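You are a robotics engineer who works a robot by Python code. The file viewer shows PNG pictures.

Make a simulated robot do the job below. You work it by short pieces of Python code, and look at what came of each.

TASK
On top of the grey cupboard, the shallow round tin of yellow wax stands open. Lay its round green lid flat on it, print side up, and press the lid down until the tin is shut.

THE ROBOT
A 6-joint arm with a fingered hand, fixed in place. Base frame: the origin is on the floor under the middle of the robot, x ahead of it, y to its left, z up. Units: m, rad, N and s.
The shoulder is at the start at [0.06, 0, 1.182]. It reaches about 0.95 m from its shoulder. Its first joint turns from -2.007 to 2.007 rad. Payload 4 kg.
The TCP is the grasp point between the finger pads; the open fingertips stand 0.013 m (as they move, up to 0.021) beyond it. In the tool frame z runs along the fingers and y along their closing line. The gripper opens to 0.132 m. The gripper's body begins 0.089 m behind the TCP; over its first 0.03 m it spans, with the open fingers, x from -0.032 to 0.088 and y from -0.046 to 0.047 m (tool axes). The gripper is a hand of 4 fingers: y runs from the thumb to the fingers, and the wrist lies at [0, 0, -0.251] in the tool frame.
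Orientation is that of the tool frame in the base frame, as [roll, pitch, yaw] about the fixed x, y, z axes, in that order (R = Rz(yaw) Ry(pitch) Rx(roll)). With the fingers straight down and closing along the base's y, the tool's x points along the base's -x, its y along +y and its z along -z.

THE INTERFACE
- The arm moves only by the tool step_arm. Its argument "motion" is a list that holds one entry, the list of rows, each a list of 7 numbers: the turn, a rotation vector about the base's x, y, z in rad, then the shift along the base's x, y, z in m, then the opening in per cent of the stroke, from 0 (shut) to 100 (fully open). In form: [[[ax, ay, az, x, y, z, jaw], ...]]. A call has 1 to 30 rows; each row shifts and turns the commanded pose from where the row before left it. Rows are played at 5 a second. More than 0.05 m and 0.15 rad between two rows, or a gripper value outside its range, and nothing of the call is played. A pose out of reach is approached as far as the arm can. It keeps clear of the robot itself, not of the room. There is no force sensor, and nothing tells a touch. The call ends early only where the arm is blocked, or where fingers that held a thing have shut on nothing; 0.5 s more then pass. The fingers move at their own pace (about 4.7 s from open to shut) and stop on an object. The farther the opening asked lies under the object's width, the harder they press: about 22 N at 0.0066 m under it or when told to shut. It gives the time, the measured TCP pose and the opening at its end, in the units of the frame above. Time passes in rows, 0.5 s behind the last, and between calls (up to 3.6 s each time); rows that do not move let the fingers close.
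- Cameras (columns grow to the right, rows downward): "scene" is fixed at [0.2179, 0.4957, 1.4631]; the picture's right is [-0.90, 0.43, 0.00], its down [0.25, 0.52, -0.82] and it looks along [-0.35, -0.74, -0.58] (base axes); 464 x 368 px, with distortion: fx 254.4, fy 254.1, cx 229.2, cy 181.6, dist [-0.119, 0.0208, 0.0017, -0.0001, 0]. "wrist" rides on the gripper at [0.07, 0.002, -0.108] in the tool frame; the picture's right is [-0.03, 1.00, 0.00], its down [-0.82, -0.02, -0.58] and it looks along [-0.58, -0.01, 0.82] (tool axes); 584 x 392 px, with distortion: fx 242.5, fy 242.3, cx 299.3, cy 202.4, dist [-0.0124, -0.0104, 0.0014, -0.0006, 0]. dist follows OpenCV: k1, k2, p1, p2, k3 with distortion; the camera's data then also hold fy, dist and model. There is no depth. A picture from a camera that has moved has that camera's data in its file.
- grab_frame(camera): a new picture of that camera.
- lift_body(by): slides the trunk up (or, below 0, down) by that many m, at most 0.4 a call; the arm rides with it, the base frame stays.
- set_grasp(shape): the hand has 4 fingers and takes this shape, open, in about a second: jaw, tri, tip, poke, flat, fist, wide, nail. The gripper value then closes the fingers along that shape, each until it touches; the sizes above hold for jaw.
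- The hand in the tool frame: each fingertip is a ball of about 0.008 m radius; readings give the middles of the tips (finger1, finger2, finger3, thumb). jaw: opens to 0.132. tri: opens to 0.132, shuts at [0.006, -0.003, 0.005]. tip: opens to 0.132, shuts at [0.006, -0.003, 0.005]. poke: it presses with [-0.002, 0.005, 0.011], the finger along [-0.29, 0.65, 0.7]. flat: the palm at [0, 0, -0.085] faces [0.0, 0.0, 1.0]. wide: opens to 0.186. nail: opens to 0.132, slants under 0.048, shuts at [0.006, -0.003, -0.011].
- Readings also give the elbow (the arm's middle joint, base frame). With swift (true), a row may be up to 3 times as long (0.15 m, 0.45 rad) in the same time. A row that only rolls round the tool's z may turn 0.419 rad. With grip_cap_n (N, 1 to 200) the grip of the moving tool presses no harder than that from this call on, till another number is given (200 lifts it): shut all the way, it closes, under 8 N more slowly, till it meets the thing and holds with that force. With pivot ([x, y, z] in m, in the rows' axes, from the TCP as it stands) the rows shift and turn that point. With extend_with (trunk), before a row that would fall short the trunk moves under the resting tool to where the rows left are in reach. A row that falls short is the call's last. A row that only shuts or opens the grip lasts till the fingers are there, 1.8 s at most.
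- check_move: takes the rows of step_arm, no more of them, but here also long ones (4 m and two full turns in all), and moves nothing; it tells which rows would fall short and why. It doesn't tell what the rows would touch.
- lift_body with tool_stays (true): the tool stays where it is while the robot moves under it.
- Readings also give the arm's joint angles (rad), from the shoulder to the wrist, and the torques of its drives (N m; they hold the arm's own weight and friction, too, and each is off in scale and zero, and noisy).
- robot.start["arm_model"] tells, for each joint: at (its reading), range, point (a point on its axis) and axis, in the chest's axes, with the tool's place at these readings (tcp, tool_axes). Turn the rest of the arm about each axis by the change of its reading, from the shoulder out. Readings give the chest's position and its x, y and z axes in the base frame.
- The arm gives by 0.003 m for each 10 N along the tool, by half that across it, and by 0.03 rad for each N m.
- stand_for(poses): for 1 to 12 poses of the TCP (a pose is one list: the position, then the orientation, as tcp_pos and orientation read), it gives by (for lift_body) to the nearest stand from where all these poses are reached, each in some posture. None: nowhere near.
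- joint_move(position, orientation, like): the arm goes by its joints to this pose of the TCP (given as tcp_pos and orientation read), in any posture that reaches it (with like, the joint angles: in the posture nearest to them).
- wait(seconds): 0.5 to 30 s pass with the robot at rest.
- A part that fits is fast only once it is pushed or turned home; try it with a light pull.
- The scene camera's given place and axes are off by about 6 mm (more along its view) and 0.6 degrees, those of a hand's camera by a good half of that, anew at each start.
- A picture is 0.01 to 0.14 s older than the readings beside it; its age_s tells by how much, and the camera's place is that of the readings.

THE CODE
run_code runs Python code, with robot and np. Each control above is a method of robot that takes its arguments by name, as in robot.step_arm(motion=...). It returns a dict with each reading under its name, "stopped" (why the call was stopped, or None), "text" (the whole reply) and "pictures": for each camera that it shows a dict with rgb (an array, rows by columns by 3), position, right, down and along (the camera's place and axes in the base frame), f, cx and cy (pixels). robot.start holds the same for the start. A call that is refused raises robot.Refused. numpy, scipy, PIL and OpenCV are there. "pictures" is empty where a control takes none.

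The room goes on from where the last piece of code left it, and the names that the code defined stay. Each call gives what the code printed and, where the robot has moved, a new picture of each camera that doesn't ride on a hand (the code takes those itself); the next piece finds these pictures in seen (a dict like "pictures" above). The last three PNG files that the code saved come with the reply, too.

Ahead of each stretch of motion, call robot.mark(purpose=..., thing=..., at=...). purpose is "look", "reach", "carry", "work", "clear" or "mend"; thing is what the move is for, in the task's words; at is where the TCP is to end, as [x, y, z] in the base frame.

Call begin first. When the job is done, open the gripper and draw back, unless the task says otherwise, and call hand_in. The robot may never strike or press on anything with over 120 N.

Request:
begin()

```text
The code runs in /workdir/runs/start0.
time_s: 0.0
tcp_pos: [0.2552, -0.425, 1.0966]
orientation: [-3.141, 0.0, 3.141]
finger_gap: 0.1318
shape: jaw
fingertips: [[0.0186, 0.0746, 0.0051], [-0.0184, 0.0739, 0.0051], [-0.0183, -0.0736, 0.0044], [0.0175, -0.0745, 0.0044]]
joint angles: [1.14, 0.478, 0.0, 1.784, 0.0, 0.88, -2.71]
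joint torques: [0.25, -19.9, 0.0, -5.1, -0.11, -0.14, 0.1]
elbow: [0.1496, -0.1922, 1.5098]
trunk travel left (down, up): [-0.889, 0.101]
chest position: [-0.0002, 0.0003, 1.181]
chest axes: [[1.0, 0.0, 0.0], [0.0, 1.0, 0.0], [0.0, 0.0, 1.0]]
at 0 s; pictures: scene
```

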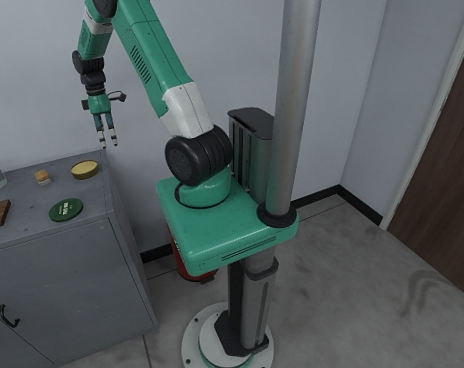

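```python
from PIL import Image
import cv2
print(robot.start.keys())
print(robot.start['arm_model'])
s=robot.grab_frame(camera='scene'); w=robot.grab_frame(camera='wrist')
print(s['text']);print(w['text'])
S0=s['pictures']['scene'];W0=w['pictures']['wrist']
for p in (S0,W0): print({k:v for k,v in p.items() if k!='rgb'})
def save(p,name,box=None,k=2):
    im=Image.fromarray(p['rgb'].astype(np.uint8))
    if box: im=im.crop(box)
    im=im.resize((im.width*k,im.height*k),Image.BICUBIC); im.save(name)
save(S0,'s.png',(0,120,160,260),6); save(W0,'w.png')
```

```text
dict_keys(['stopped', 'text', 'time_s', 'tcp_pos', 'orientation', 'finger_gap', 'shape', 'fingertips', 'joint angles', 'joint torques', 'elbow', 'trunk travel left (down, up)', 'chest position', 'chest axes', 'pictures', 'arm_model'])
{'at': [1.1397, 0.47892, 0.0, 1.78373, 0.0, 0.87895, -2.7105], 'range': [[-1.95477, 1.95477], [-0.31416, 2.70526], [0.0, 0.0], [0.03491, 2.56563], [-2.86234, 2.86234], [-2.00713, 2.00713], [-3.00197, 3.00197]], 'point': [[0.06, 0.0, -0.1], [0.06, 0.0, 0.0], [0.0825, -0.049, 0.1038], [0.1489, -0.1932, 0.3288], [0.1898, -0.282, 0.2962], [0.2554, -0.4248, 0.166], [0.2554, -0.4248, 0.096]], 'axis': [[0.0, 0.0, -1.0], [0.9085, 0.4179, 0.0], [0.0, 0.0, 0.0], [0.9085, 0.4179, 0.0], [0.3218, -0.6996, -0.6379], [0.9085, 0.418, -0.0001], [-0.0001, 0.0, -1.0]], 'slides': [False, False, False, False, False, False, False], 'tcp': [0.2554, -0.4248, -0.0853], 'tool_axes': [[-1.0, -0.0001, 0.0001], [-0.0001, 1.0, 0.0], [-0.0001, 0.0, -1.0]]}
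taken
taken
{'position': array([0.2179, 0.4957, 1.4631]), 'right': array([-0.9033,  0.429 ,  0.    ]), 'down': array([ 0.2469,  0.5199, -0.8178]), 'along': array([-0.3508, -0.7387, -0.5755]), 'f': 254.4, 'cx': 229.2, 'cy': 181.6, 'fy': 254.1, 'dist': array([-1.19e-01,  2.08e-02,  1.70e-03, -1.00e-04,  0.00e+00]), 'model': 'radial', 'age_s': 0.075}
{'position': array([ 0.1853, -0.4226,  1.2049]), 'right': array([ 2.350e-02,  9.997e-01, -8.000e-04]), 'down': array([ 0.8163, -0.0187,  0.5773]), 'along': array([ 0.5771, -0.0142, -0.8165]), 'f': 242.5, 'cx': 299.3, 'cy': 202.4, 'fy': 242.3, 'dist': array([-0.0124, -0.0104,  0.0014, -0.0006,  0.    ]), 'model': 'radial', 'age_s': 0.092}
at 0 s; pictures: s.png, w.png
```

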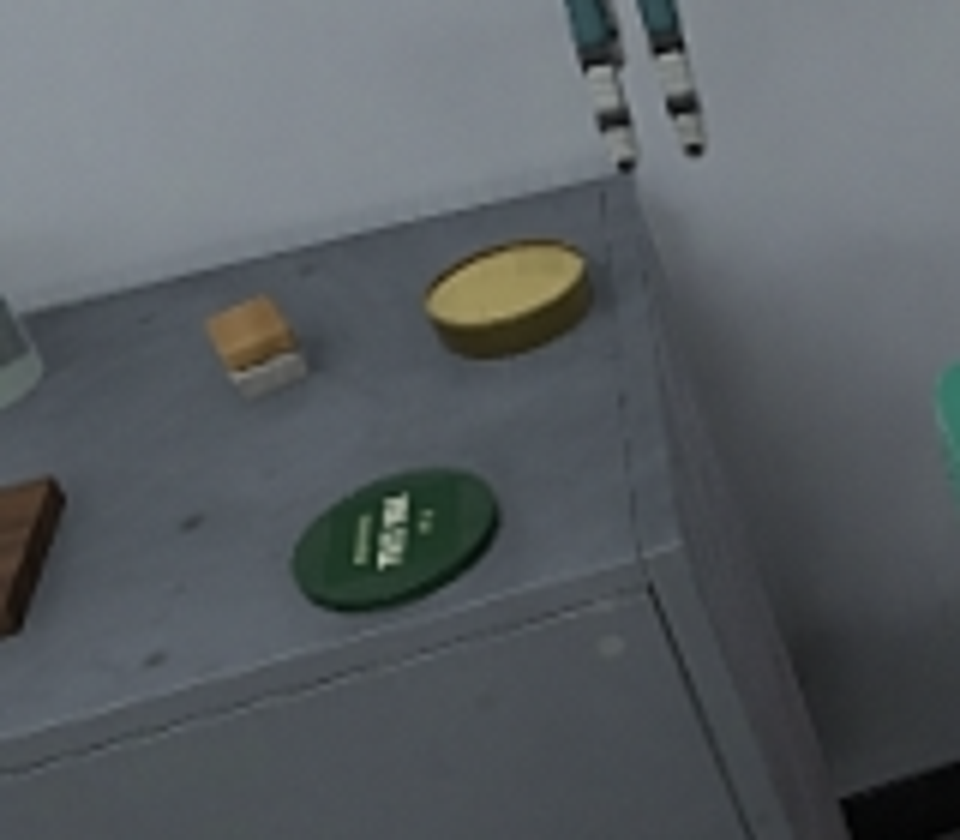

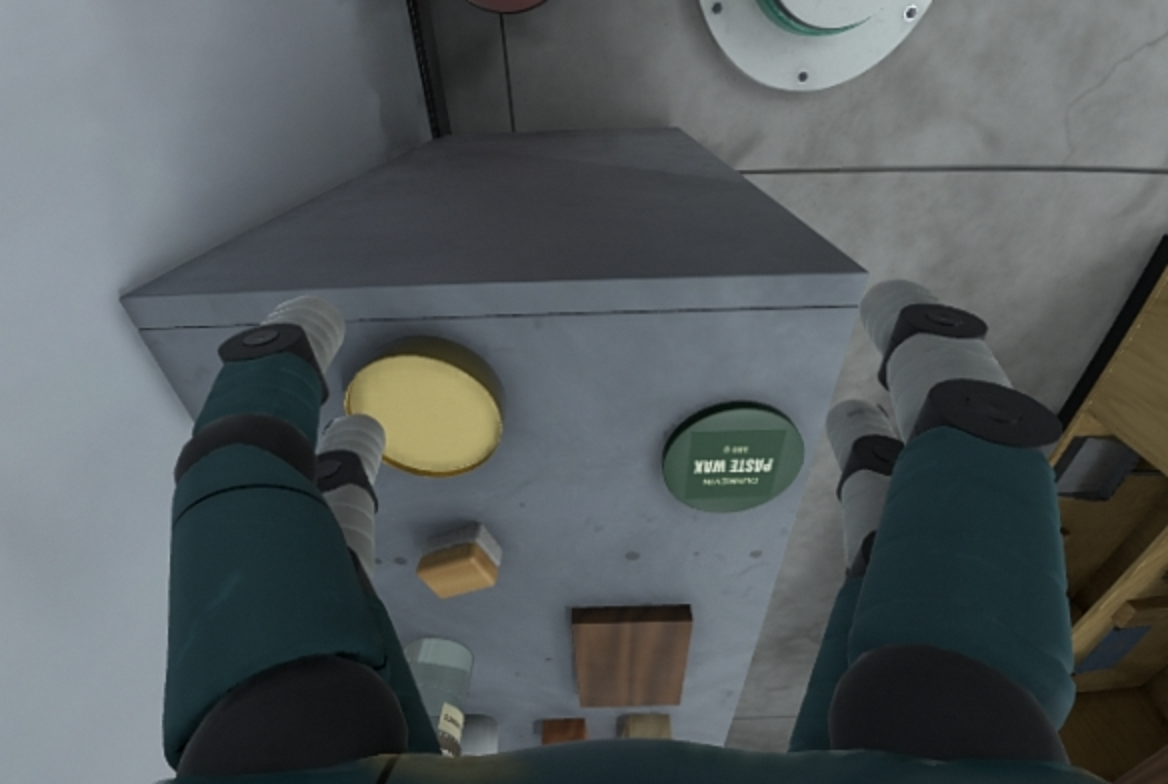

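```python
def Rm(p): 
    R=np.array([p['right'],p['down'],p['along']]); u,_,vt=np.linalg.svd(R); return u@vt
def K(p): return np.array([[p['f'],0,p['cx']],[0,p['fy'],p['cy']],[0,0,1]])
def ray(p,uv):
    q=cv2.undistortPoints(np.array(uv,float).reshape(-1,1,2),K(p),np.array(p['dist'])).reshape(-1,2)
    d=np.c_[q,np.ones(len(q))]@Rm(p); return d/np.linalg.norm(d,axis=1)[:,None]
def proj(p,X):
    X=np.array(X,float).reshape(-1,3); c=(X-p['position'])@Rm(p).T
    return cv2.projectPoints(c,np.zeros(3),np.zeros(3),K(p),np.array(p['dist']))[0].reshape(-1,2)
def onz(p,uv,z):
    d=ray(p,uv); return p['position']+d*((z-p['position'][2])/d[:,2])[:,None]
def tri(ps,uvs):
    A=np.zeros((3,3));b=np.zeros(3)
    for p,uv in zip(ps,uvs):
        d=ray(p,uv)[0];M=np.eye(3)-np.outer(d,d);A+=M;b+=M@p['position']
    X=np.linalg.solve(A,b); return X,[np.round(proj(p,X)[0]-uv,1) for p,uv in zip(ps,uvs)]
np.set_printoptions(precision=4,suppress=True)
sp=lambda x,y:((x+.5)/6-.5,(y+.5)/6-.5+120)
wp=lambda x,y:((x+.5)/2-.5,(y+.5)/2-.5)
print('lid',tri([S0,W0],[sp(395,535),wp(734,460)]))
print('tin',tri([S0,W0],[sp(507,283),wp(423,415)]))
print('corner front',tri([S0,W0],[sp(680,545),wp(868,272)]))
print('corner back',tri([S0,W0],[sp(634,172),wp(120,298)]))
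save(W0,'w1.png',(160,155,270,250),9); save(W0,'w2.png',(315,185,420,270),9)
```

```text
lid (array([ 0.4589, -0.3174,  0.9035]), [array([0.6, 0.2]), array([-0.2,  1.2])])
tin (array([ 0.3917, -0.5556,  0.9235]), [array([0.4, 0.2]), array([-0.2,  1.1])])
corner front (array([ 0.3023, -0.2484,  0.8954]), [array([0.6, 0. ]), array([-0.3,  1.4])])
corner back (array([ 0.3035, -0.7535,  0.8976]), [array([-0.1, -0. ]), array([ 0. , -0.5])])
at 0 s; pictures: w1.png, w2.png
```

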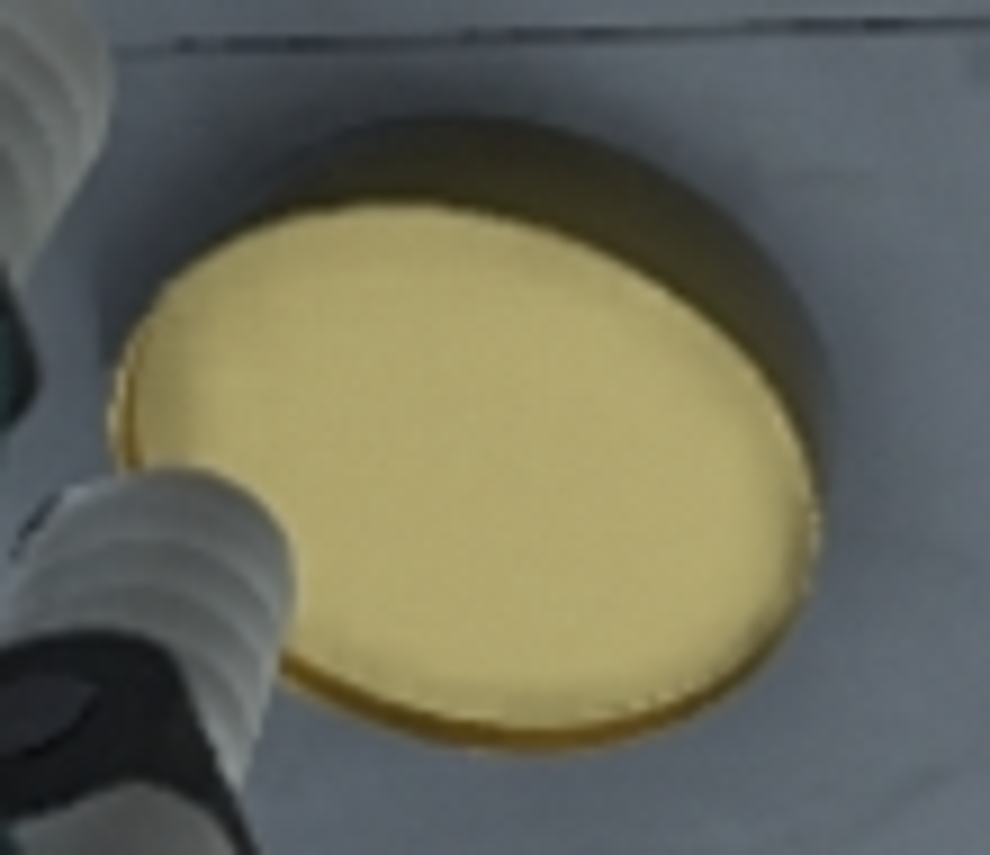

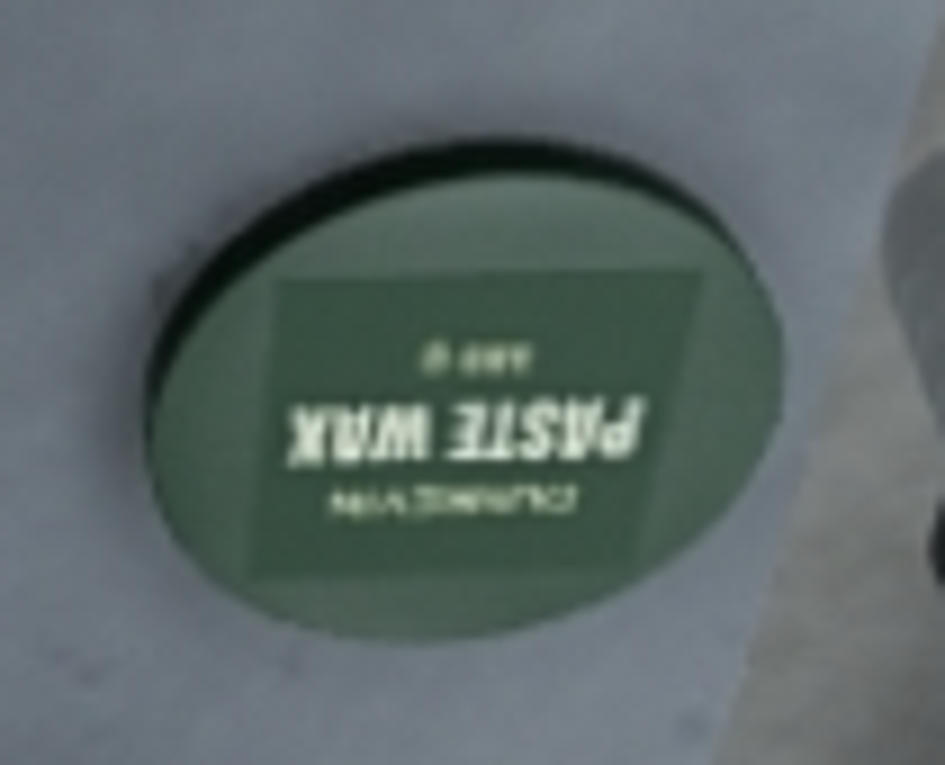

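```python
from scipy.optimize import least_squares
from scipy.ndimage import map_coordinates, gaussian_filter1d
def cp(pts,x0,y0,k): return (np.array(pts,float)+.5)/k-.5+[x0,y0]
def circ(P):
    r=least_squares(lambda a:np.hypot(P[:,0]-a[0],P[:,1]-a[1])-a[2],[*P[:,:2].mean(0),.05],loss='soft_l1',f_scale=.0004); return r.x,np.std(r.fun)
lidtop=cp([(152,430),(180,350),(250,265),(350,203),(500,172),(620,180),(720,230),(785,350),(765,450),(680,555),(560,622),(420,645),(300,628),(190,545)],315,185,9)
lidbot=cp([(150,370),(195,270),(270,205),(380,153),(500,137),(600,148),(680,185)],315,185,9)
tintop=cp([(108,420),(130,335),(200,255),(300,210),(400,202),(520,220),(640,280),(750,380),(815,490),(815,580),(760,675),(660,735),(540,755),(420,742),(300,685)],160,155,9)
tinbot=cp([(300,165),(380,127),(470,116),(580,135),(690,190),(780,285),(825,380)],160,155,9)
for z in (.90,.905,.91): print('lidtop',z,circ(onz(W0,lidtop,z)))
for z in (.89,.895,.90): print('lidbot',z,circ(onz(W0,lidbot,z)))
for z in (.92,.925,.93): print('tintop',z,circ(onz(W0,tintop,z)))
for z in (.89,.895,.90): print('tinbot',z,circ(onz(W0,tinbot,z)))
save(S0,'s1.png',(40,150,110,230),12)
```

```text
lidtop 0.9 (array([ 0.4645, -0.3162,  0.059 ]), np.float64(0.0005866950218995515))
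lidtop 0.905 (array([ 0.4599, -0.318 ,  0.058 ]), np.float64(0.0005770244388180635))
lidtop 0.91 (array([ 0.4553, -0.3197,  0.057 ]), np.float64(0.0005673570768201231))
lidbot 0.89 (array([ 0.4629, -0.3172,  0.058 ]), np.float64(0.00021871667195880954))
lidbot 0.895 (array([ 0.4585, -0.3188,  0.0571]), np.float64(0.0002151929578513258))
lidbot 0.9 (array([ 0.4541, -0.3205,  0.0562]), np.float64(0.00021167212395746565))
tintop 0.92 (array([ 0.3983, -0.5572,  0.0567]), np.float64(0.0007041116758720179))
tintop 0.925 (array([ 0.3946, -0.5549,  0.0557]), np.float64(0.0006917517923553669))
tintop 0.93 (array([ 0.3909, -0.5525,  0.0547]), np.float64(0.0006793923858607649))
tinbot 0.89 (array([ 0.3954, -0.5557,  0.0523]), np.float64(0.0003398806316519289))
tinbot 0.895 (array([ 0.3921, -0.5536,  0.0515]), np.float64(0.0003344098138327138))
tinbot 0.9 (array([ 0.3887, -0.5515,  0.0506]), np.float64(0.00032894141822172106))
at 0 s; pictures: s1.png
```

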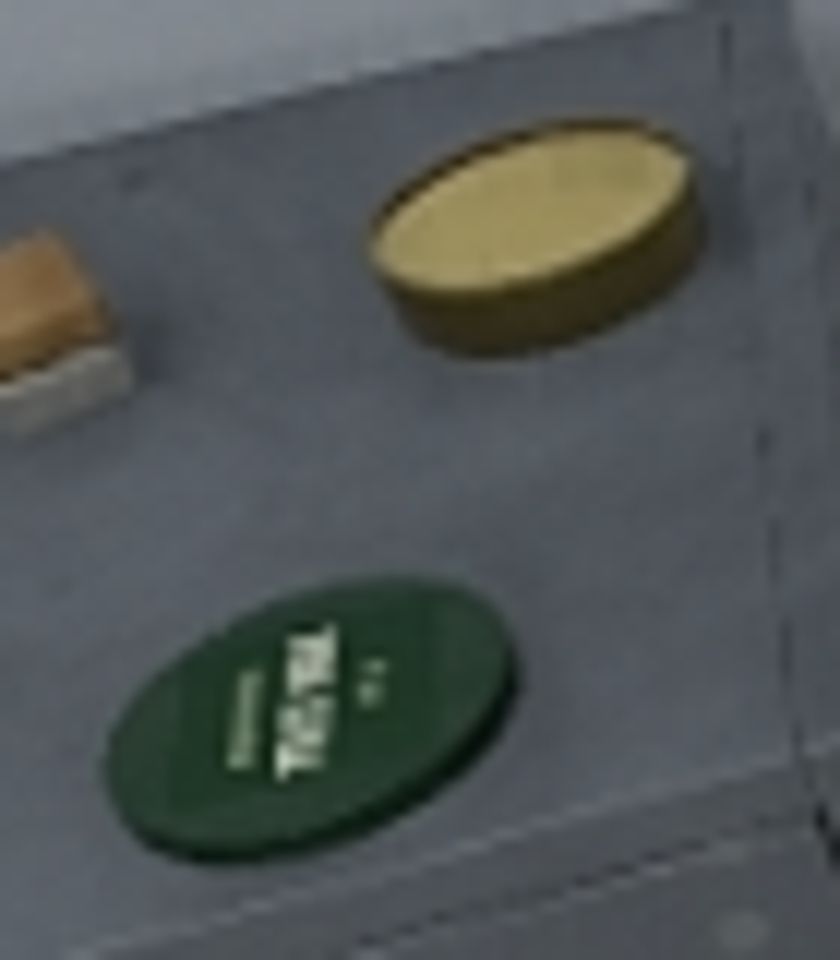

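```python
from scipy.spatial.transform import Rotation as Rot
from PIL import ImageDraw
def tips_base(r):
    R=Rot.from_euler('xyz',r['orientation']).as_matrix(); return np.array(r['tcp_pos'])+np.array(r['fingertips'])@R.T
def sphere_outline(p,c,rad,n=48):
    d=c-p['position'];L=np.linalg.norm(d);d=d/L
    a=np.cross(d,[0,1,0]);a/=np.linalg.norm(a);b=np.cross(d,a)
    t=np.linspace(0,2*np.pi,n,endpoint=False); s=rad/L
    return proj(p,c-d*rad*s+rad*np.sqrt(1-s*s)*(np.outer(np.cos(t),a)+np.outer(np.sin(t),b)))
def over(p,name,box,k,sets,gain=1):
    im=Image.fromarray(np.clip(p['rgb'].astype(float)*gain,0,255).astype(np.uint8)).crop(box); im=im.resize((im.width*k,im.height*k),Image.BICUBIC)
    d=ImageDraw.Draw(im)
    for pts,col in sets:
        for u,v in (np.array(pts)-box[:2]+.5)*k-.5: d.ellipse([u-1.2,v-1.2,u+1.2,v+1.2],fill=col)
    im.save(name)
T=tips_base(robot.start)
sets=[(sphere_outline(W0,c,.008),'red') for c in T]
over(W0,'a.png',(100,130,220,280),6,sets);over(W0,'b.png',(390,120,510,270),6,sets)
print(robot.check_move(motion=[[[0,0,0,.204,.107,-.13,100],[0,0,0,0,0,-.06,100],[0,0,0,0,0,.06,100],[0,0,0,-.066,-.237,0,100],[0,0,0,0,0,-.05,100]]])['text'])
```

```text
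every row is in reach
fingertips at the last pose, as now bent (base frame): [[0.375, -0.481, 0.911], [0.411, -0.481, 0.911], [0.411, -0.629, 0.911], [0.375, -0.629, 0.911]]
at 0 s; pictures: scene, a.png, b.png
```

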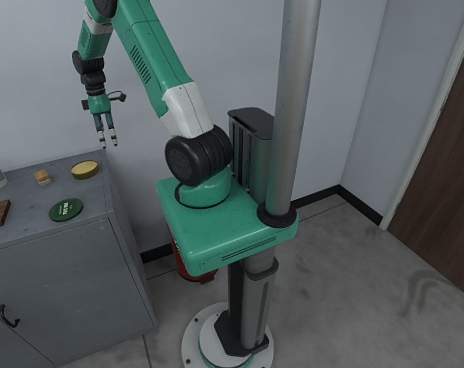

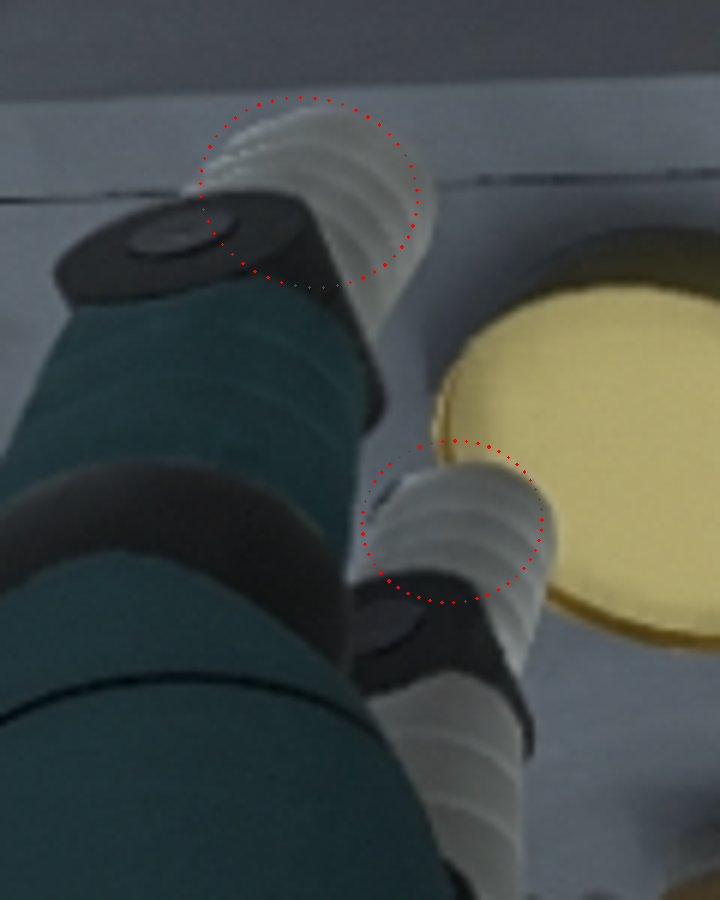

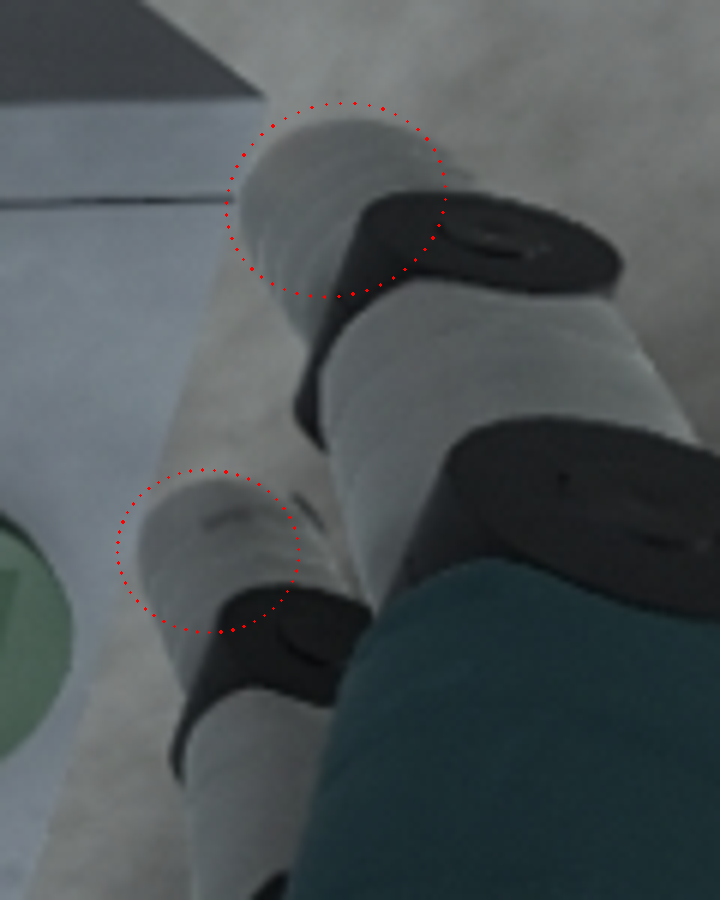

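```python
cmd=np.array(robot.start['tcp_pos'],float); jaw=100.; log=[]
def show(r):
    print({k:r[k] for k in ('stopped','time_s','tcp_pos','orientation','finger_gap','fingertips','joint angles','joint torques','chest position')})
def play(P,J,**kw):
    global cmd,jaw
    rows=[];c=cmd.copy()
    for p,j in zip(P,J):
        rows.append([0,0,0,*map(float,p-c),float(j)]);c=np.array(p,float)
    r=robot.step_arm(motion=[rows],**kw); cmd=c; jaw=float(J[-1]); log.append((cmd.copy(),r)); show(r); return r
def ease(n): t=np.arange(1,n+1)/n; return t*t*(3-2*t)
def go(t,n,j=None,ctrl=None,**kw):
    t=np.array(t,float);s=ease(n)[:,None]
    if ctrl is None: P=cmd+(t-cmd)*s
    else:
        a,b=map(np.array,ctrl); P=(1-s)**3*cmd+3*(1-s)**2*s*a+3*(1-s)*s*s*b+s**3*t
    j=jaw if j is None else j
    return play(P,jaw+(j-jaw)*np.arange(1,n+1)/n,**kw)
def wrist(): return robot.grab_frame(camera='wrist')['pictures']['wrist']
robot.mark(purpose='reach',thing='round green lid',at=[0.458,-0.319,0.909])
r1=go([0.458,-0.319,0.955],10,ctrl=([0.33,-0.385,1.07],[0.45,-0.323,1.02]))
W1=wrist(); save(W1,'w.png'); print(W1['position'],W1['along'])
```

```text
{'stopped': None, 'time_s': 2.5, 'tcp_pos': [0.4588, -0.3193, 0.9544], 'orientation': [-3.141, 0.0, 3.141], 'finger_gap': 0.1318, 'fingertips': [[0.0186, 0.0746, 0.0051], [-0.0184, 0.0739, 0.0051], [-0.0183, -0.0736, 0.0044], [0.0175, -0.0745, 0.0044]], 'joint angles': [0.675, 0.796, 0.0, 1.723, 0.0, 0.623, -2.246], 'joint torques': [1.04, -25.32, -0.01, -4.11, -0.1, -0.24, 0.05], 'chest position': [-0.0003, 0.0004, 1.181]}
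[ 0.3886 -0.3178  1.0624] [ 0.5786 -0.0161 -0.8154]
at 2 s; pictures: scene, w.png
```

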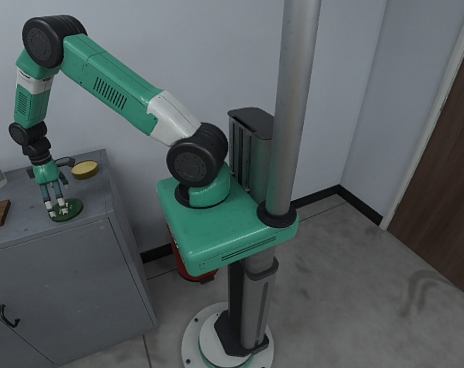

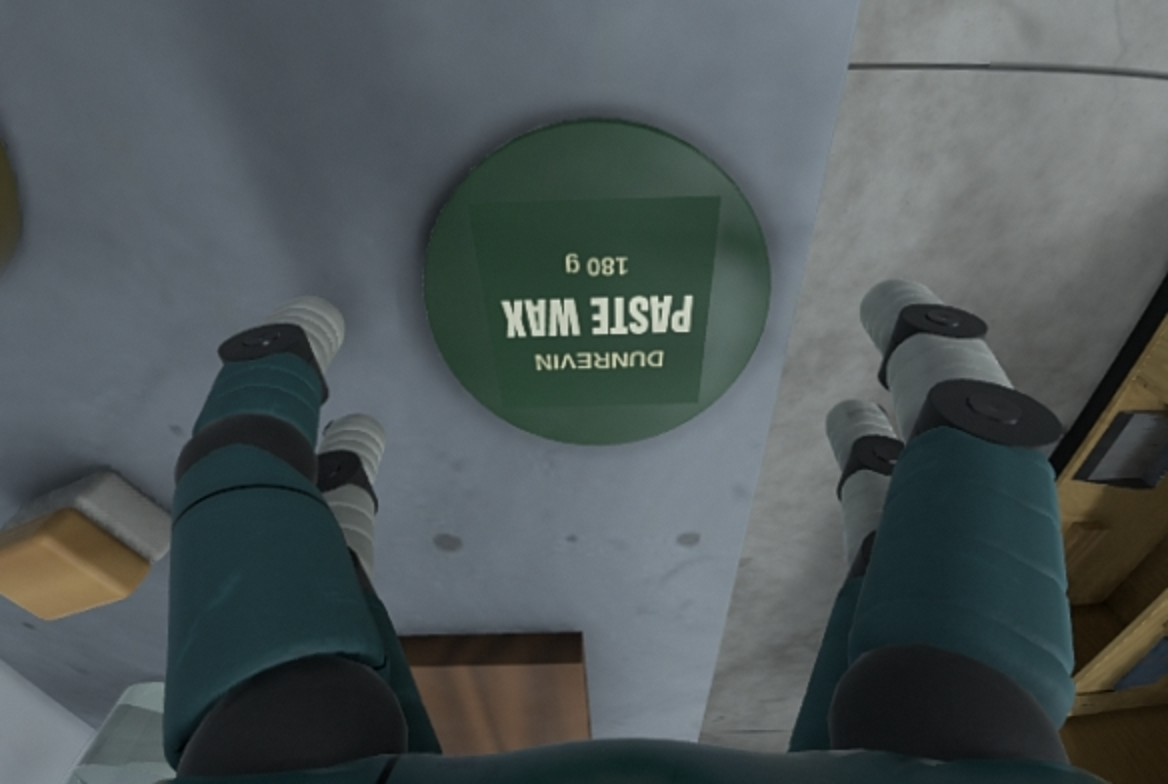

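```python
def ring(c,z,t): return np.c_[c[0]+c[2]*np.cos(t),c[1]+c[2]*np.sin(t),np.full(len(t),z)]
def edges(p,c,z,t,w=3,feat=None,sign=0):
    img=p['rgb'].astype(float)
    a=proj(p,ring(c,z,t));tg=proj(p,ring(c,z,t+.01))-a;n=np.c_[tg[:,1],-tg[:,0]];n/=np.linalg.norm(n,axis=1)[:,None]
    o=proj(p,ring([c[0],c[1],c[2]+.001],z,t))-a;n*=np.sign((n*o).sum(1))[:,None]
    s=np.arange(-w-2,w+2.01,.1);out=[]
    for ai,ni in zip(a,n):
        tt=np.array([-ni[1],ni[0]]);pr=0
        for k in (-1,0,1):
            q=ai+k*tt+np.outer(s,ni)
            pr=pr+np.stack([map_coordinates(img[...,ch],[q[:,1],q[:,0]],order=1) for ch in range(3)],1)/3
        g=gaussian_filter1d(pr,6,axis=0,order=1)
        g=np.linalg.norm(g,axis=1) if feat is None else (g@feat*sign if sign else abs(g@feat))
        g[abs(s)>w]=-1e9; out.append(ai+ni*s[np.argmax(g)])
    return np.array(out)
D=np.deg2rad
e1=edges(W1,[.4595,-.318,.058],.905,D(np.arange(-130,131,5)),w=5)
print(circ(onz(W1,e1,.905)))
e0=edges(W0,[.4599,-.318,.058],.905,D(np.arange(-60,105,6)),w=2)
e0b=edges(W0,[.4599,-.318,.058],.905,D(np.arange(150,255,6)),w=1.5,feat=np.ones(3),sign=-1)
e0=np.r_[e0,e0b]
def fitmulti(obs,x0):
    def f(a): return np.concatenate([(np.hypot(*(onz(p,e,a[3])[:,:2]-a[:2]).T)-a[2])/np.linalg.norm(p['position']-[a[0],a[1],a[3]])*242 for p,e in obs])
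    r=least_squares(f,x0,loss='soft_l1',f_scale=.3,x_scale=.001); return r.x,np.std(r.fun)
L,sd=fitmulti([(W0,e0),(W1,e1)],[.46,-.318,.058,.905]);print(L,sd)
for z in (.9,.905,.91): print(z,circ(onz(W0,e0,z)),circ(onz(W1,e1,z)))
print('spots',tri([W0,W1],[wp(632,555),wp(447,542)]),tri([W0,W1],[wp(755.5,553.5),wp(688,539)]))
print('board',tri([W0,W1],[wp(691,604),wp(582,631)]))
print('label',tri([W0,W1],[cp([(705,268)],315,185,9)[0],wp(721,196)]),tri([W0,W1],[cp([(633,568)],315,185,9)[0],wp(698,402)]))
over(W1,'a.png',(195,45,405,235),5,[(e1,'red')],1.5);over(W0,'b.png',(315,185,420,270),9,[(e0,'red')],1.5)
```

```text
(array([ 0.4612, -0.3203,  0.0596]), np.float64(0.00026337569699599433))
[ 0.4602 -0.3202  0.0587  0.9071] 0.8094860852356833
0.9 (array([ 0.4651, -0.3168,  0.0585]), np.float64(0.0004657895526066235)) (array([ 0.4635, -0.3204,  0.0615]), np.float64(0.0002717642258528779))
0.905 (array([ 0.4605, -0.3186,  0.0576]), np.float64(0.00045803937196165493)) (array([ 0.4612, -0.3203,  0.0596]), np.float64(0.00026337569699599433))
0.91 (array([ 0.4559, -0.3203,  0.0566]), np.float64(0.00045029352393467624)) (array([ 0.4589, -0.3203,  0.0577]), np.float64(0.00025498926244050705))
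spots (array([ 0.5834, -0.3998,  0.9014]), [array([-0.,  1.]), array([ 0.3, -1.9])]) (array([ 0.5864, -0.2777,  0.8997]), [array([-0.1,  0.9]), array([ 0.3, -1.8])])
board (array([ 0.66  , -0.3354,  0.9063]), [array([0.2, 0.7]), array([-0.2, -1.2])])
label (array([ 0.4224, -0.2819,  0.9065]), [array([-0.,  0.]), array([ 0., -0.])]) (array([ 0.4998, -0.2806,  0.9037]), [array([-0.5,  0.4]), array([ 1.1, -0.8])])
at 2 s; pictures: a.png, b.png
```

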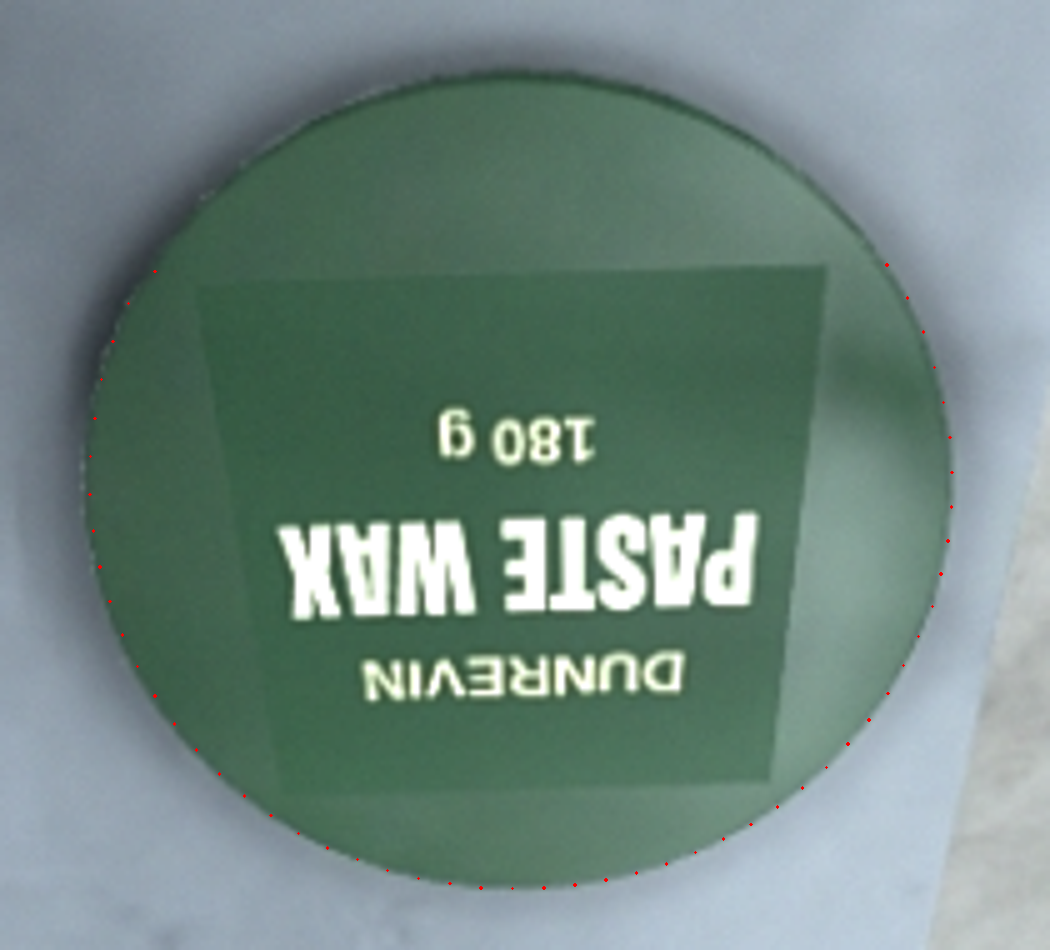

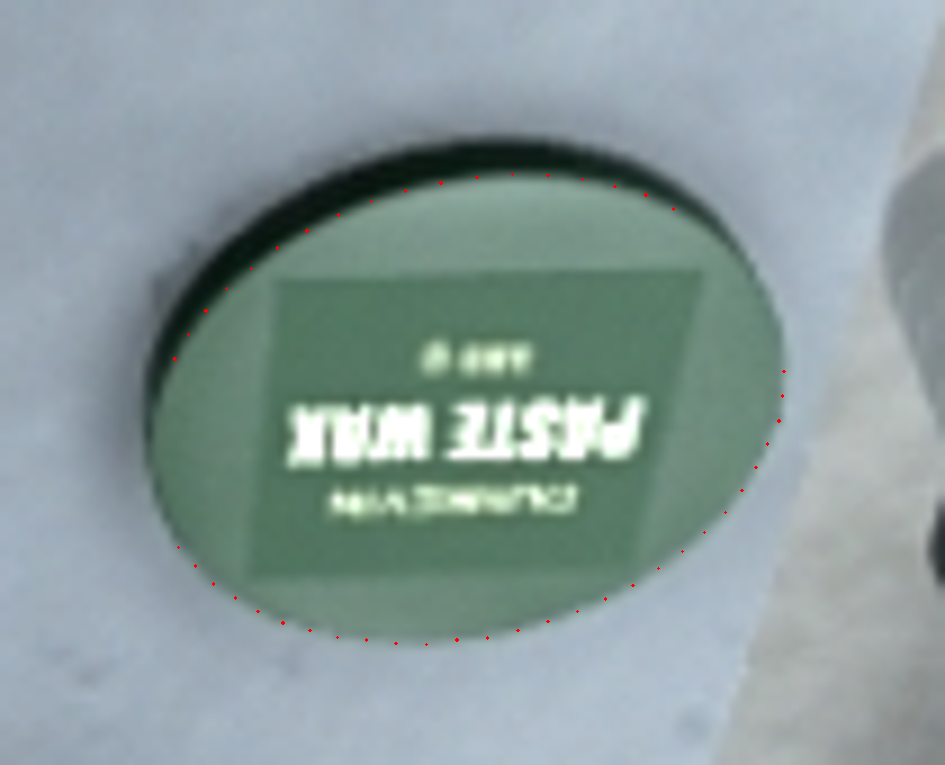

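```python
def ortho(p,z,x0,x1,y0,y1,res=.0005):
    xs=np.arange(x0,x1,res);ys=np.arange(y0,y1,res);Y,X=np.meshgrid(ys,xs)
    uv=proj(p,np.c_[X.ravel(),Y.ravel(),np.full(X.size,z)]).reshape(*X.shape,2).astype(np.float32)
    return cv2.remap(p['rgb'].astype(np.uint8),uv[...,0],uv[...,1],cv2.INTER_CUBIC)
a=ortho(W0,.897,.3,.72,-.62,-.22,.0006);b=ortho(W1,.897,.3,.72,-.62,-.22,.0006)
Image.fromarray(np.clip((np.hstack([a,b]).astype(float)-40)*2.2,0,255).astype(np.uint8)).save('o.png')
for i in range(3):
    g=robot.grab_frame(camera='wrist');p=g['pictures']['wrist'];print(p['position'],p['right'],p['down'],p['along'],g.get('tcp_pos'))
S1=seen['scene'];save(S1,'s1.png',(20,150,120,240),10)
```

```text
[ 0.3886 -0.3178  1.0624] [ 0.0262  0.9997 -0.0011] [ 0.8151 -0.0208  0.5789] [ 0.5786 -0.0161 -0.8154] None
[ 0.3886 -0.3178  1.0624] [ 0.0262  0.9997 -0.0011] [ 0.8151 -0.0208  0.5789] [ 0.5786 -0.0161 -0.8154] None
[ 0.3886 -0.3178  1.0624] [ 0.0262  0.9997 -0.0011] [ 0.8151 -0.0208  0.5789] [ 0.5786 -0.0161 -0.8154] None
at 2 s; pictures: o.png, s1.png
```

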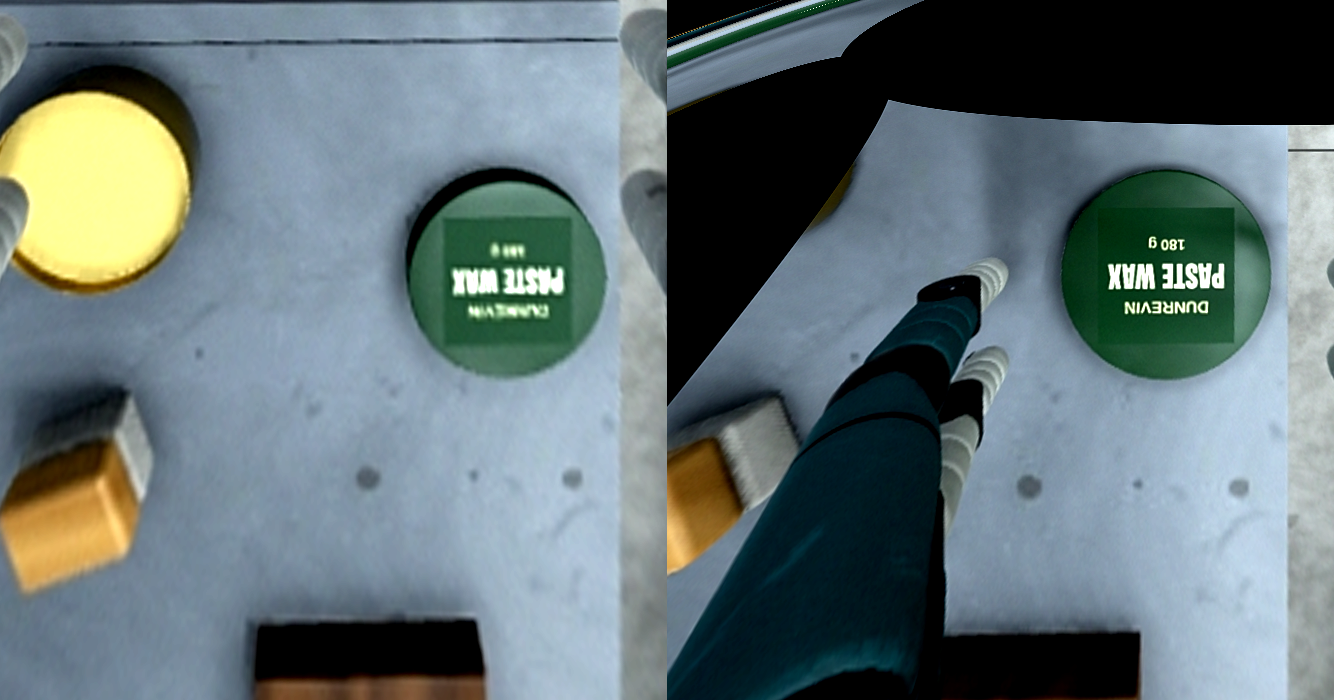

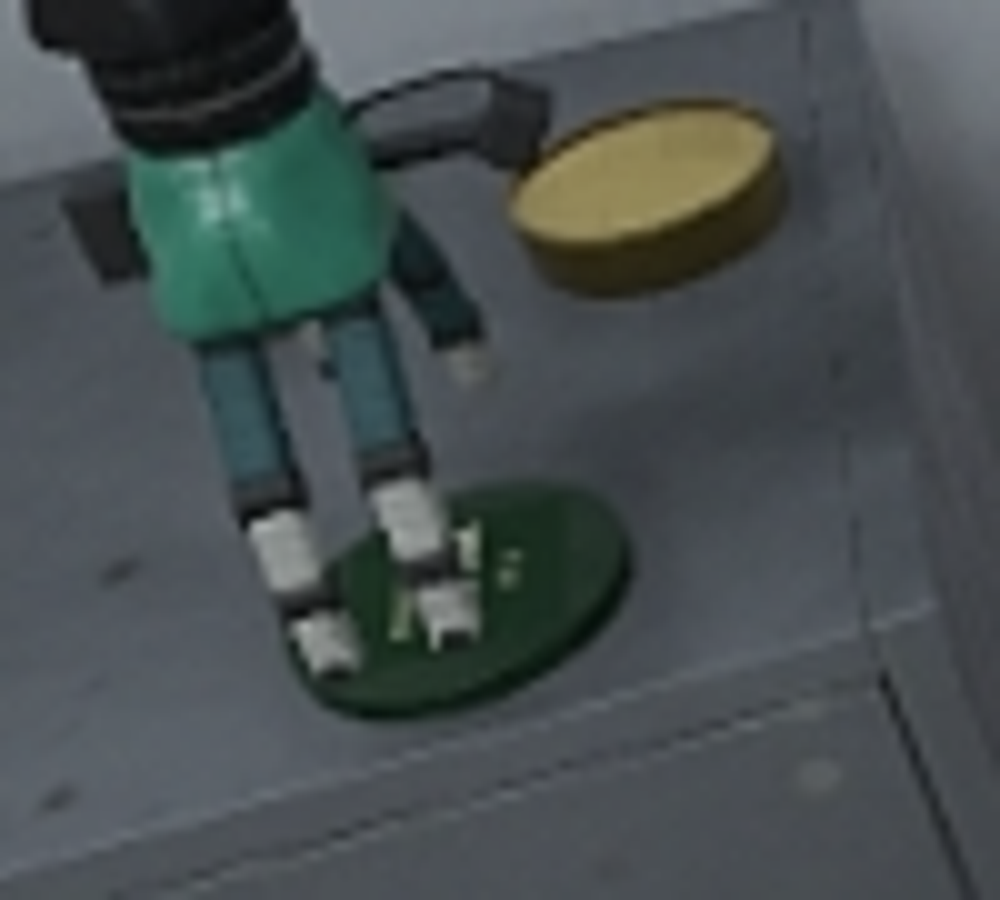

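```python
def avgwrist(n=4):
    ps=[wrist() for _ in range(n)];p=dict(ps[-1]);p['rgb']=np.mean([q['rgb'].astype(float) for q in ps],0).round().astype(np.uint8);return p
W1=avgwrist()
def match(pa,pb,x,y,z,h=.01,sr=.009,res=.00025):
    A=ortho(pa,z,x-h,x+h-1e-9,y-h,y+h-1e-9,res).astype(np.float32).mean(2)
    B=ortho(pb,z,x-h-sr,x+h+sr-1e-9,y-h-sr,y+h+sr-1e-9,res).astype(np.float32).mean(2)
    A=cv2.GaussianBlur(A,(0,0),2);B=cv2.GaussianBlur(B,(0,0),3)
    m=cv2.matchTemplate(B,A,cv2.TM_CCOEFF_NORMED);i,j=np.unravel_index(m.argmax(),m.shape)
    d=np.array([i,j])*res-sr
    print(round(x,3),round(y,3),d,round(float(m.max()),2))
    return proj(pa,[x,y,z])[0],proj(pb,[x+d[0],y+d[1],z])[0]
o2=lambda u,v:(.3+v*.0006,-.62+u*.0006)
tab=[match(W0,W1,*o2(*q),.897) for q in [(368,478),(572,478),(474,476),(199,354),(312,408)]]
lidm=[match(W0,W1,x,y,.906,h=.011,sr=.005) for x,y in [(.468,-.342),(.468,-.296),(.449,-.318),(.482,-.335),(.482,-.301),(.4224,-.2819)]]
R0=Rot.from_euler('xyz',[np.pi,0,np.pi]).as_matrix()
def corr(p,rv,dp):
    q=dict(p);R=Rot.from_rotvec(rv).as_matrix()
    for k in('right','down','along'):q[k]=R@p[k]
    q['position']=p['position']+dp;return q
# fingertip pixel offsets seen (observed minus predicted), order finger1,2,3,thumb
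tipobs=proj(W0,T)+np.array([[2.0,2.8],[3.2,1.4],[2.3,3.6],[2.9,1.5]])
T1=tips_base(r1)
def res(a):
    rv,dp=a[:3],a[3:6];A=corr(W0,rv+a[6:9],dp+a[12:15]);B=corr(W1,rv+a[9:12],dp+a[15:18]);zt,zl=a[18:20];c=a[20:23]
    r=[rv/.006,dp/.003,a[6:12]/.0012,a[12:18]/.0003]
    for u,v in tab:r.append((proj(A,onz(B,v,zt))[0]-u)/.25)
    for u,v in lidm:r.append((proj(A,onz(B,v,zl))[0]-u)/.25)
    r.append((np.hypot(*(onz(A,e0,zl)[:,:2]-c[:2]).T)-c[2])/.0015)
    r.append((np.hypot(*(onz(B,e1,zl)[:,:2]-c[:2]).T)-c[2])/.0006)
    r.append(((proj(A,T)-tipobs)/1.5).ravel());r.append(((proj(B,T1)-tipobs)/1.5).ravel())
    return np.concatenate(r)
f=least_squares(res,np.r_[np.zeros(18),.897,.906,.46,-.32,.058],x_scale=.001,loss='soft_l1')
sdv=np.sqrt(np.diag(np.linalg.inv(f.jac.T@f.jac)));print(f.x,sdv,f.fun[18:40],sep='\n')
a=f.x;A0=corr(W0,a[:3]+a[6:9],a[3:6]+a[12:15]);A1=corr(W1,a[:3]+a[9:12],a[3:6]+a[15:18])
for z in (.892,.895,.898,.901):print(z,np.hypot(*(onz(A0,lidbot,z)[:,:2]-a[20:22]).T).round(4))
```

```text
0.587 -0.399 [ 0.005  -0.0032] 0.99
0.587 -0.277 [ 0.0053 -0.0002] 0.99
0.586 -0.336 [ 0.0055 -0.0015] 0.96
0.512 -0.501 [0.009 0.009] 0.13
0.545 -0.433 [-0.009 -0.003] 0.58
0.468 -0.342 [ 0.0013 -0.0027] 0.98
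0.468 -0.296 [ 0.0013 -0.0013] 0.97
0.449 -0.318 [ 0.0007 -0.0017] 0.93
0.482 -0.335 [ 0.0015 -0.0025] 0.94
0.482 -0.301 [ 0.0015 -0.0015] 0.95
0.422 -0.282 [ 0.0003 -0.001 ] 0.78
[ 0.004  -0.0051 -0.0019 -0.0017 -0.0012 -0.001  -0.0001 -0.0019 -0.0009
  0.0003  0.0012  0.0008  0.     -0.0002  0.0001 -0.      0.0002 -0.0001
  0.8996  0.9109  0.4571 -0.3206  0.0571]
[0.0034 0.0037 0.0028 0.0006 0.0006 0.0006 0.0011 0.0022 0.0015 0.0012
 0.0018 0.0014 0.0003 0.0003 0.0003 0.0003 0.0003 0.0003 0.0012 0.0009
 0.0007 0.0004 0.0002]
[ -1.6489   0.223   -0.2909   0.2816  -0.7385   0.7475  30.5939   8.5302
  -0.3358 -18.0495  -0.5895  -0.1652   0.0784  -0.4306   0.2632  -0.1923
  -0.4272  -0.4895  -0.1703  -0.662   -0.2551   0.1309]
0.892 [0.0552 0.0536 0.0521 0.0518 0.0518 0.0534 0.0548]
0.895 [0.0557 0.0551 0.0542 0.0541 0.0539 0.0549 0.0556]
0.898 [0.0563 0.0567 0.0563 0.0564 0.056  0.0565 0.0565]
0.901 [0.057  0.0584 0.0584 0.0587 0.0581 0.0581 0.0575]
at 2 s; pictures: none, as the robot has not moved
```

```python
tab=tab[:3]+[(proj(W0,[*o2(199,354),.897])[0],proj(W1,[*o2(854-667,357),.897])[0])]
f=least_squares(res,np.r_[np.zeros(18),.897,.906,.46,-.32,.058],x_scale=.001,loss='soft_l1')
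sdv=np.sqrt(np.diag(np.linalg.inv(f.jac.T@f.jac)));print(f.x,sdv,f.fun[18:38],f.fun[-16:],sep='\n')
a=f.x;A0=corr(W0,a[:3]+a[6:9],a[3:6]+a[12:15]);A1=corr(W1,a[:3]+a[9:12],a[3:6]+a[15:18]);CAL=a.copy()
for z in (.895,.898,.8995,.901):print(z,np.hypot(*(onz(A0,lidbot,z)[:,:2]-a[20:22]).T).round(4))
for z in (.925,.928,.931,.934): print('tintop',z,circ(onz(A0,tintop,z)))
print(onz(A0,tinbot,a[18]))
```

```text
[ 0.0075 -0.0057 -0.0031 -0.0018 -0.0016 -0.0011 -0.0002 -0.0013 -0.0006
  0.0004  0.0009  0.0005  0.     -0.0003  0.     -0.      0.0002 -0.
  0.9018  0.9114  0.4569 -0.3204  0.057 ]
[0.0034 0.0033 0.0028 0.0006 0.0006 0.0006 0.0011 0.0017 0.0013 0.0012
 0.0015 0.0012 0.0003 0.0004 0.0003 0.0003 0.0004 0.0003 0.0011 0.0009
 0.0007 0.0004 0.0002]
[ 0.6096  0.2392 -0.0245  0.4182  0.4048  0.8325 -0.3924 -0.8096 -0.6084
 -0.1107 -0.3032 -0.4322  0.0457 -0.107  -0.5249 -0.4842 -0.5207 -0.6867
 -0.742   0.2355]
[ 0.0423 -0.955  -0.8963 -0.4114 -0.0365 -0.6538 -0.5502  1.1575  0.7882
 -0.4527 -0.1995  0.0568  0.5625  0.0617  0.063   1.9769]
0.895 [0.0555 0.0549 0.0538 0.0537 0.0535 0.0546 0.0555]
0.898 [0.0561 0.0565 0.056  0.0561 0.0556 0.0562 0.0563]
0.8995 [0.0565 0.0573 0.0571 0.0572 0.0567 0.057  0.0568]
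0.901 [0.0569 0.0582 0.0581 0.0584 0.0578 0.0578 0.0573]
tintop 0.925 (array([ 0.394 , -0.5551,  0.0557]), np.float64(0.000731003453603508))
tintop 0.928 (array([ 0.3917, -0.5537,  0.0551]), np.float64(0.0007231215708744569))
tintop 0.931 (array([ 0.3894, -0.5523,  0.0545]), np.float64(0.0007152399866482364))
tintop 0.934 (array([ 0.3872, -0.5509,  0.0539]), np.float64(0.0007073587179830485))
[[ 0.3441 -0.5767  0.9018]
 [ 0.3379 -0.5625  0.9018]
 [ 0.3365 -0.5481  0.9018]
 [ 0.3403 -0.5318  0.9018]
 [ 0.3506 -0.5165  0.9018]
 [ 0.3686 -0.505   0.9018]
 [ 0.3874 -0.5004  0.9018]]
at 2 s; pictures: none, as the robot has not moved
```

```python
robot.mark(purpose='reach',thing='round green lid',at=[0.457,-0.3205,0.9135])
r2=go([0.4566,-0.3203,0.914],5,j=94)
W2=avgwrist(); save(W2,'w.png'); print(W2['position'],W2['along'])
A2=corr(W2,CAL[:3],CAL[3:6])
e2=edges(A2,[.457,-.3204,.057],.911,D(np.r_[np.arange(-60,61,5),np.arange(125,236,5)]),w=5)
for z in (.908,.910,.912):print(z,circ(onz(A2,e2,z)),circ(onz(A1,e1,z)))
```

```text
{'stopped': None, 'time_s': 3.9, 'tcp_pos': [0.4565, -0.3202, 0.9129], 'orientation': [-3.141, 0.0, 3.141], 'finger_gap': 0.1222, 'fingertips': [[0.0187, 0.069, 0.0047], [-0.0176, 0.0689, 0.0053], [-0.0173, -0.0682, 0.0049], [0.0173, -0.0704, 0.0053]], 'joint angles': [0.677, 0.876, 0.0, 1.724, 0.0, 0.543, -2.248], 'joint torques': [0.48, -26.01, 0.09, -4.32, -0.11, -0.22, 0.09], 'chest position': [-0.0002, 0.0002, 1.181]}
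[ 0.3874 -0.3161  1.0211] [ 0.5774 -0.0141 -0.8164]
0.908 (array([ 0.4585, -0.3187,  0.0588]), np.float64(0.000705785798770832)) (array([ 0.4586, -0.3204,  0.0582]), np.float64(0.00023868817840862961))
0.91 (array([ 0.4572, -0.3187,  0.0577]), np.float64(0.0006928664193341978)) (array([ 0.4577, -0.3204,  0.0575]), np.float64(0.00023557281980270906))
0.912 (array([ 0.4559, -0.3187,  0.0567]), np.float64(0.0006799484248399021)) (array([ 0.4567, -0.3204,  0.0567]), np.float64(0.00023245751701709658))
at 4 s; pictures: scene, w.png
```

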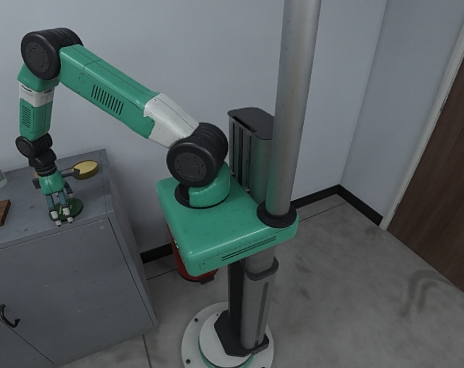

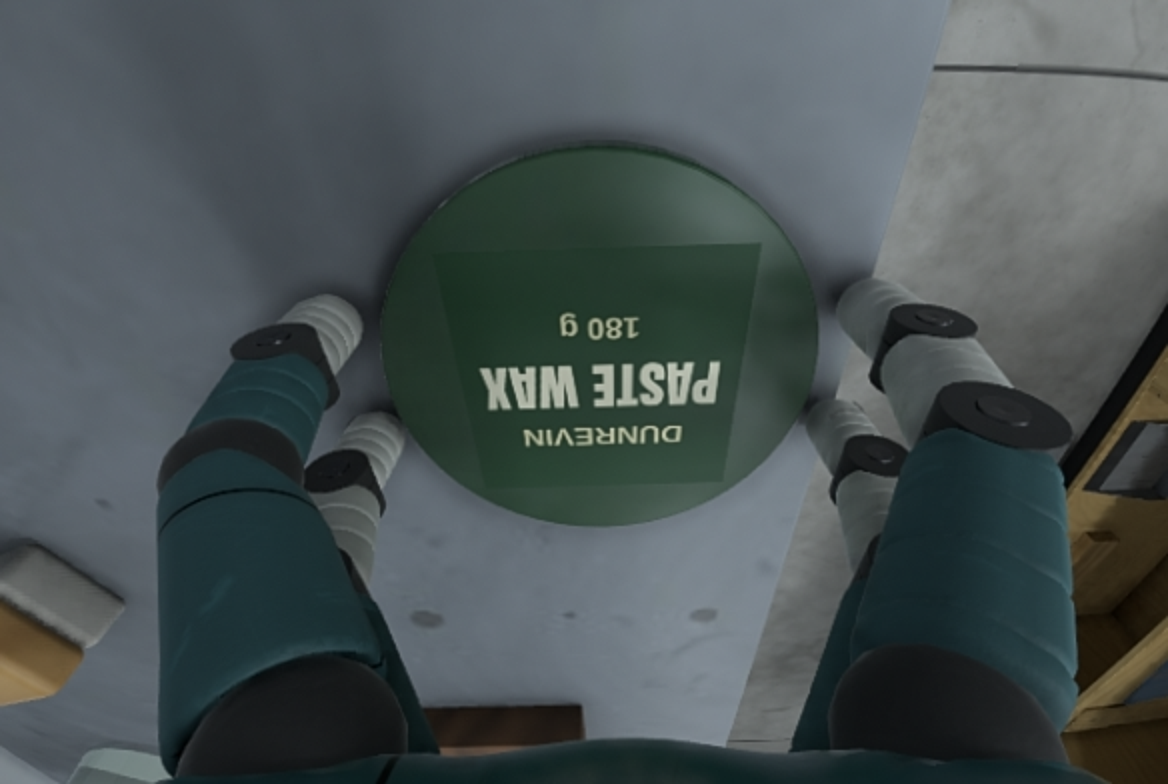

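```python
robot.mark(purpose='reach',thing='round green lid',at=[0.457,-0.3205,0.9135])
r3=play([cmd.copy(),cmd.copy()],[72,72],grip_cap_n=10)
W3=avgwrist(); save(W3,'w.png'); print(W3['position'],W3['along'])
```

```text
{'stopped': None, 'time_s': 5.0, 'tcp_pos': [0.4573, -0.3202, 0.914], 'orientation': [-3.14, 0.0, 3.141], 'finger_gap': 0.105, 'fingertips': [[0.0182, 0.0594, 0.0051], [-0.0183, 0.059, 0.0052], [-0.0181, -0.0614, 0.0052], [0.0192, -0.0622, 0.0066]], 'joint angles': [0.677, 0.874, 0.0, 1.724, -0.002, 0.543, -2.246], 'joint torques': [0.26, -25.62, 0.11, -3.83, -0.13, -0.07, 0.12], 'chest position': [-0.0002, 0.0003, 1.181]}
[ 0.3868 -0.3176  1.0222] [ 0.5764 -0.0161 -0.817 ]
at 5 s; pictures: scene, w.png
```

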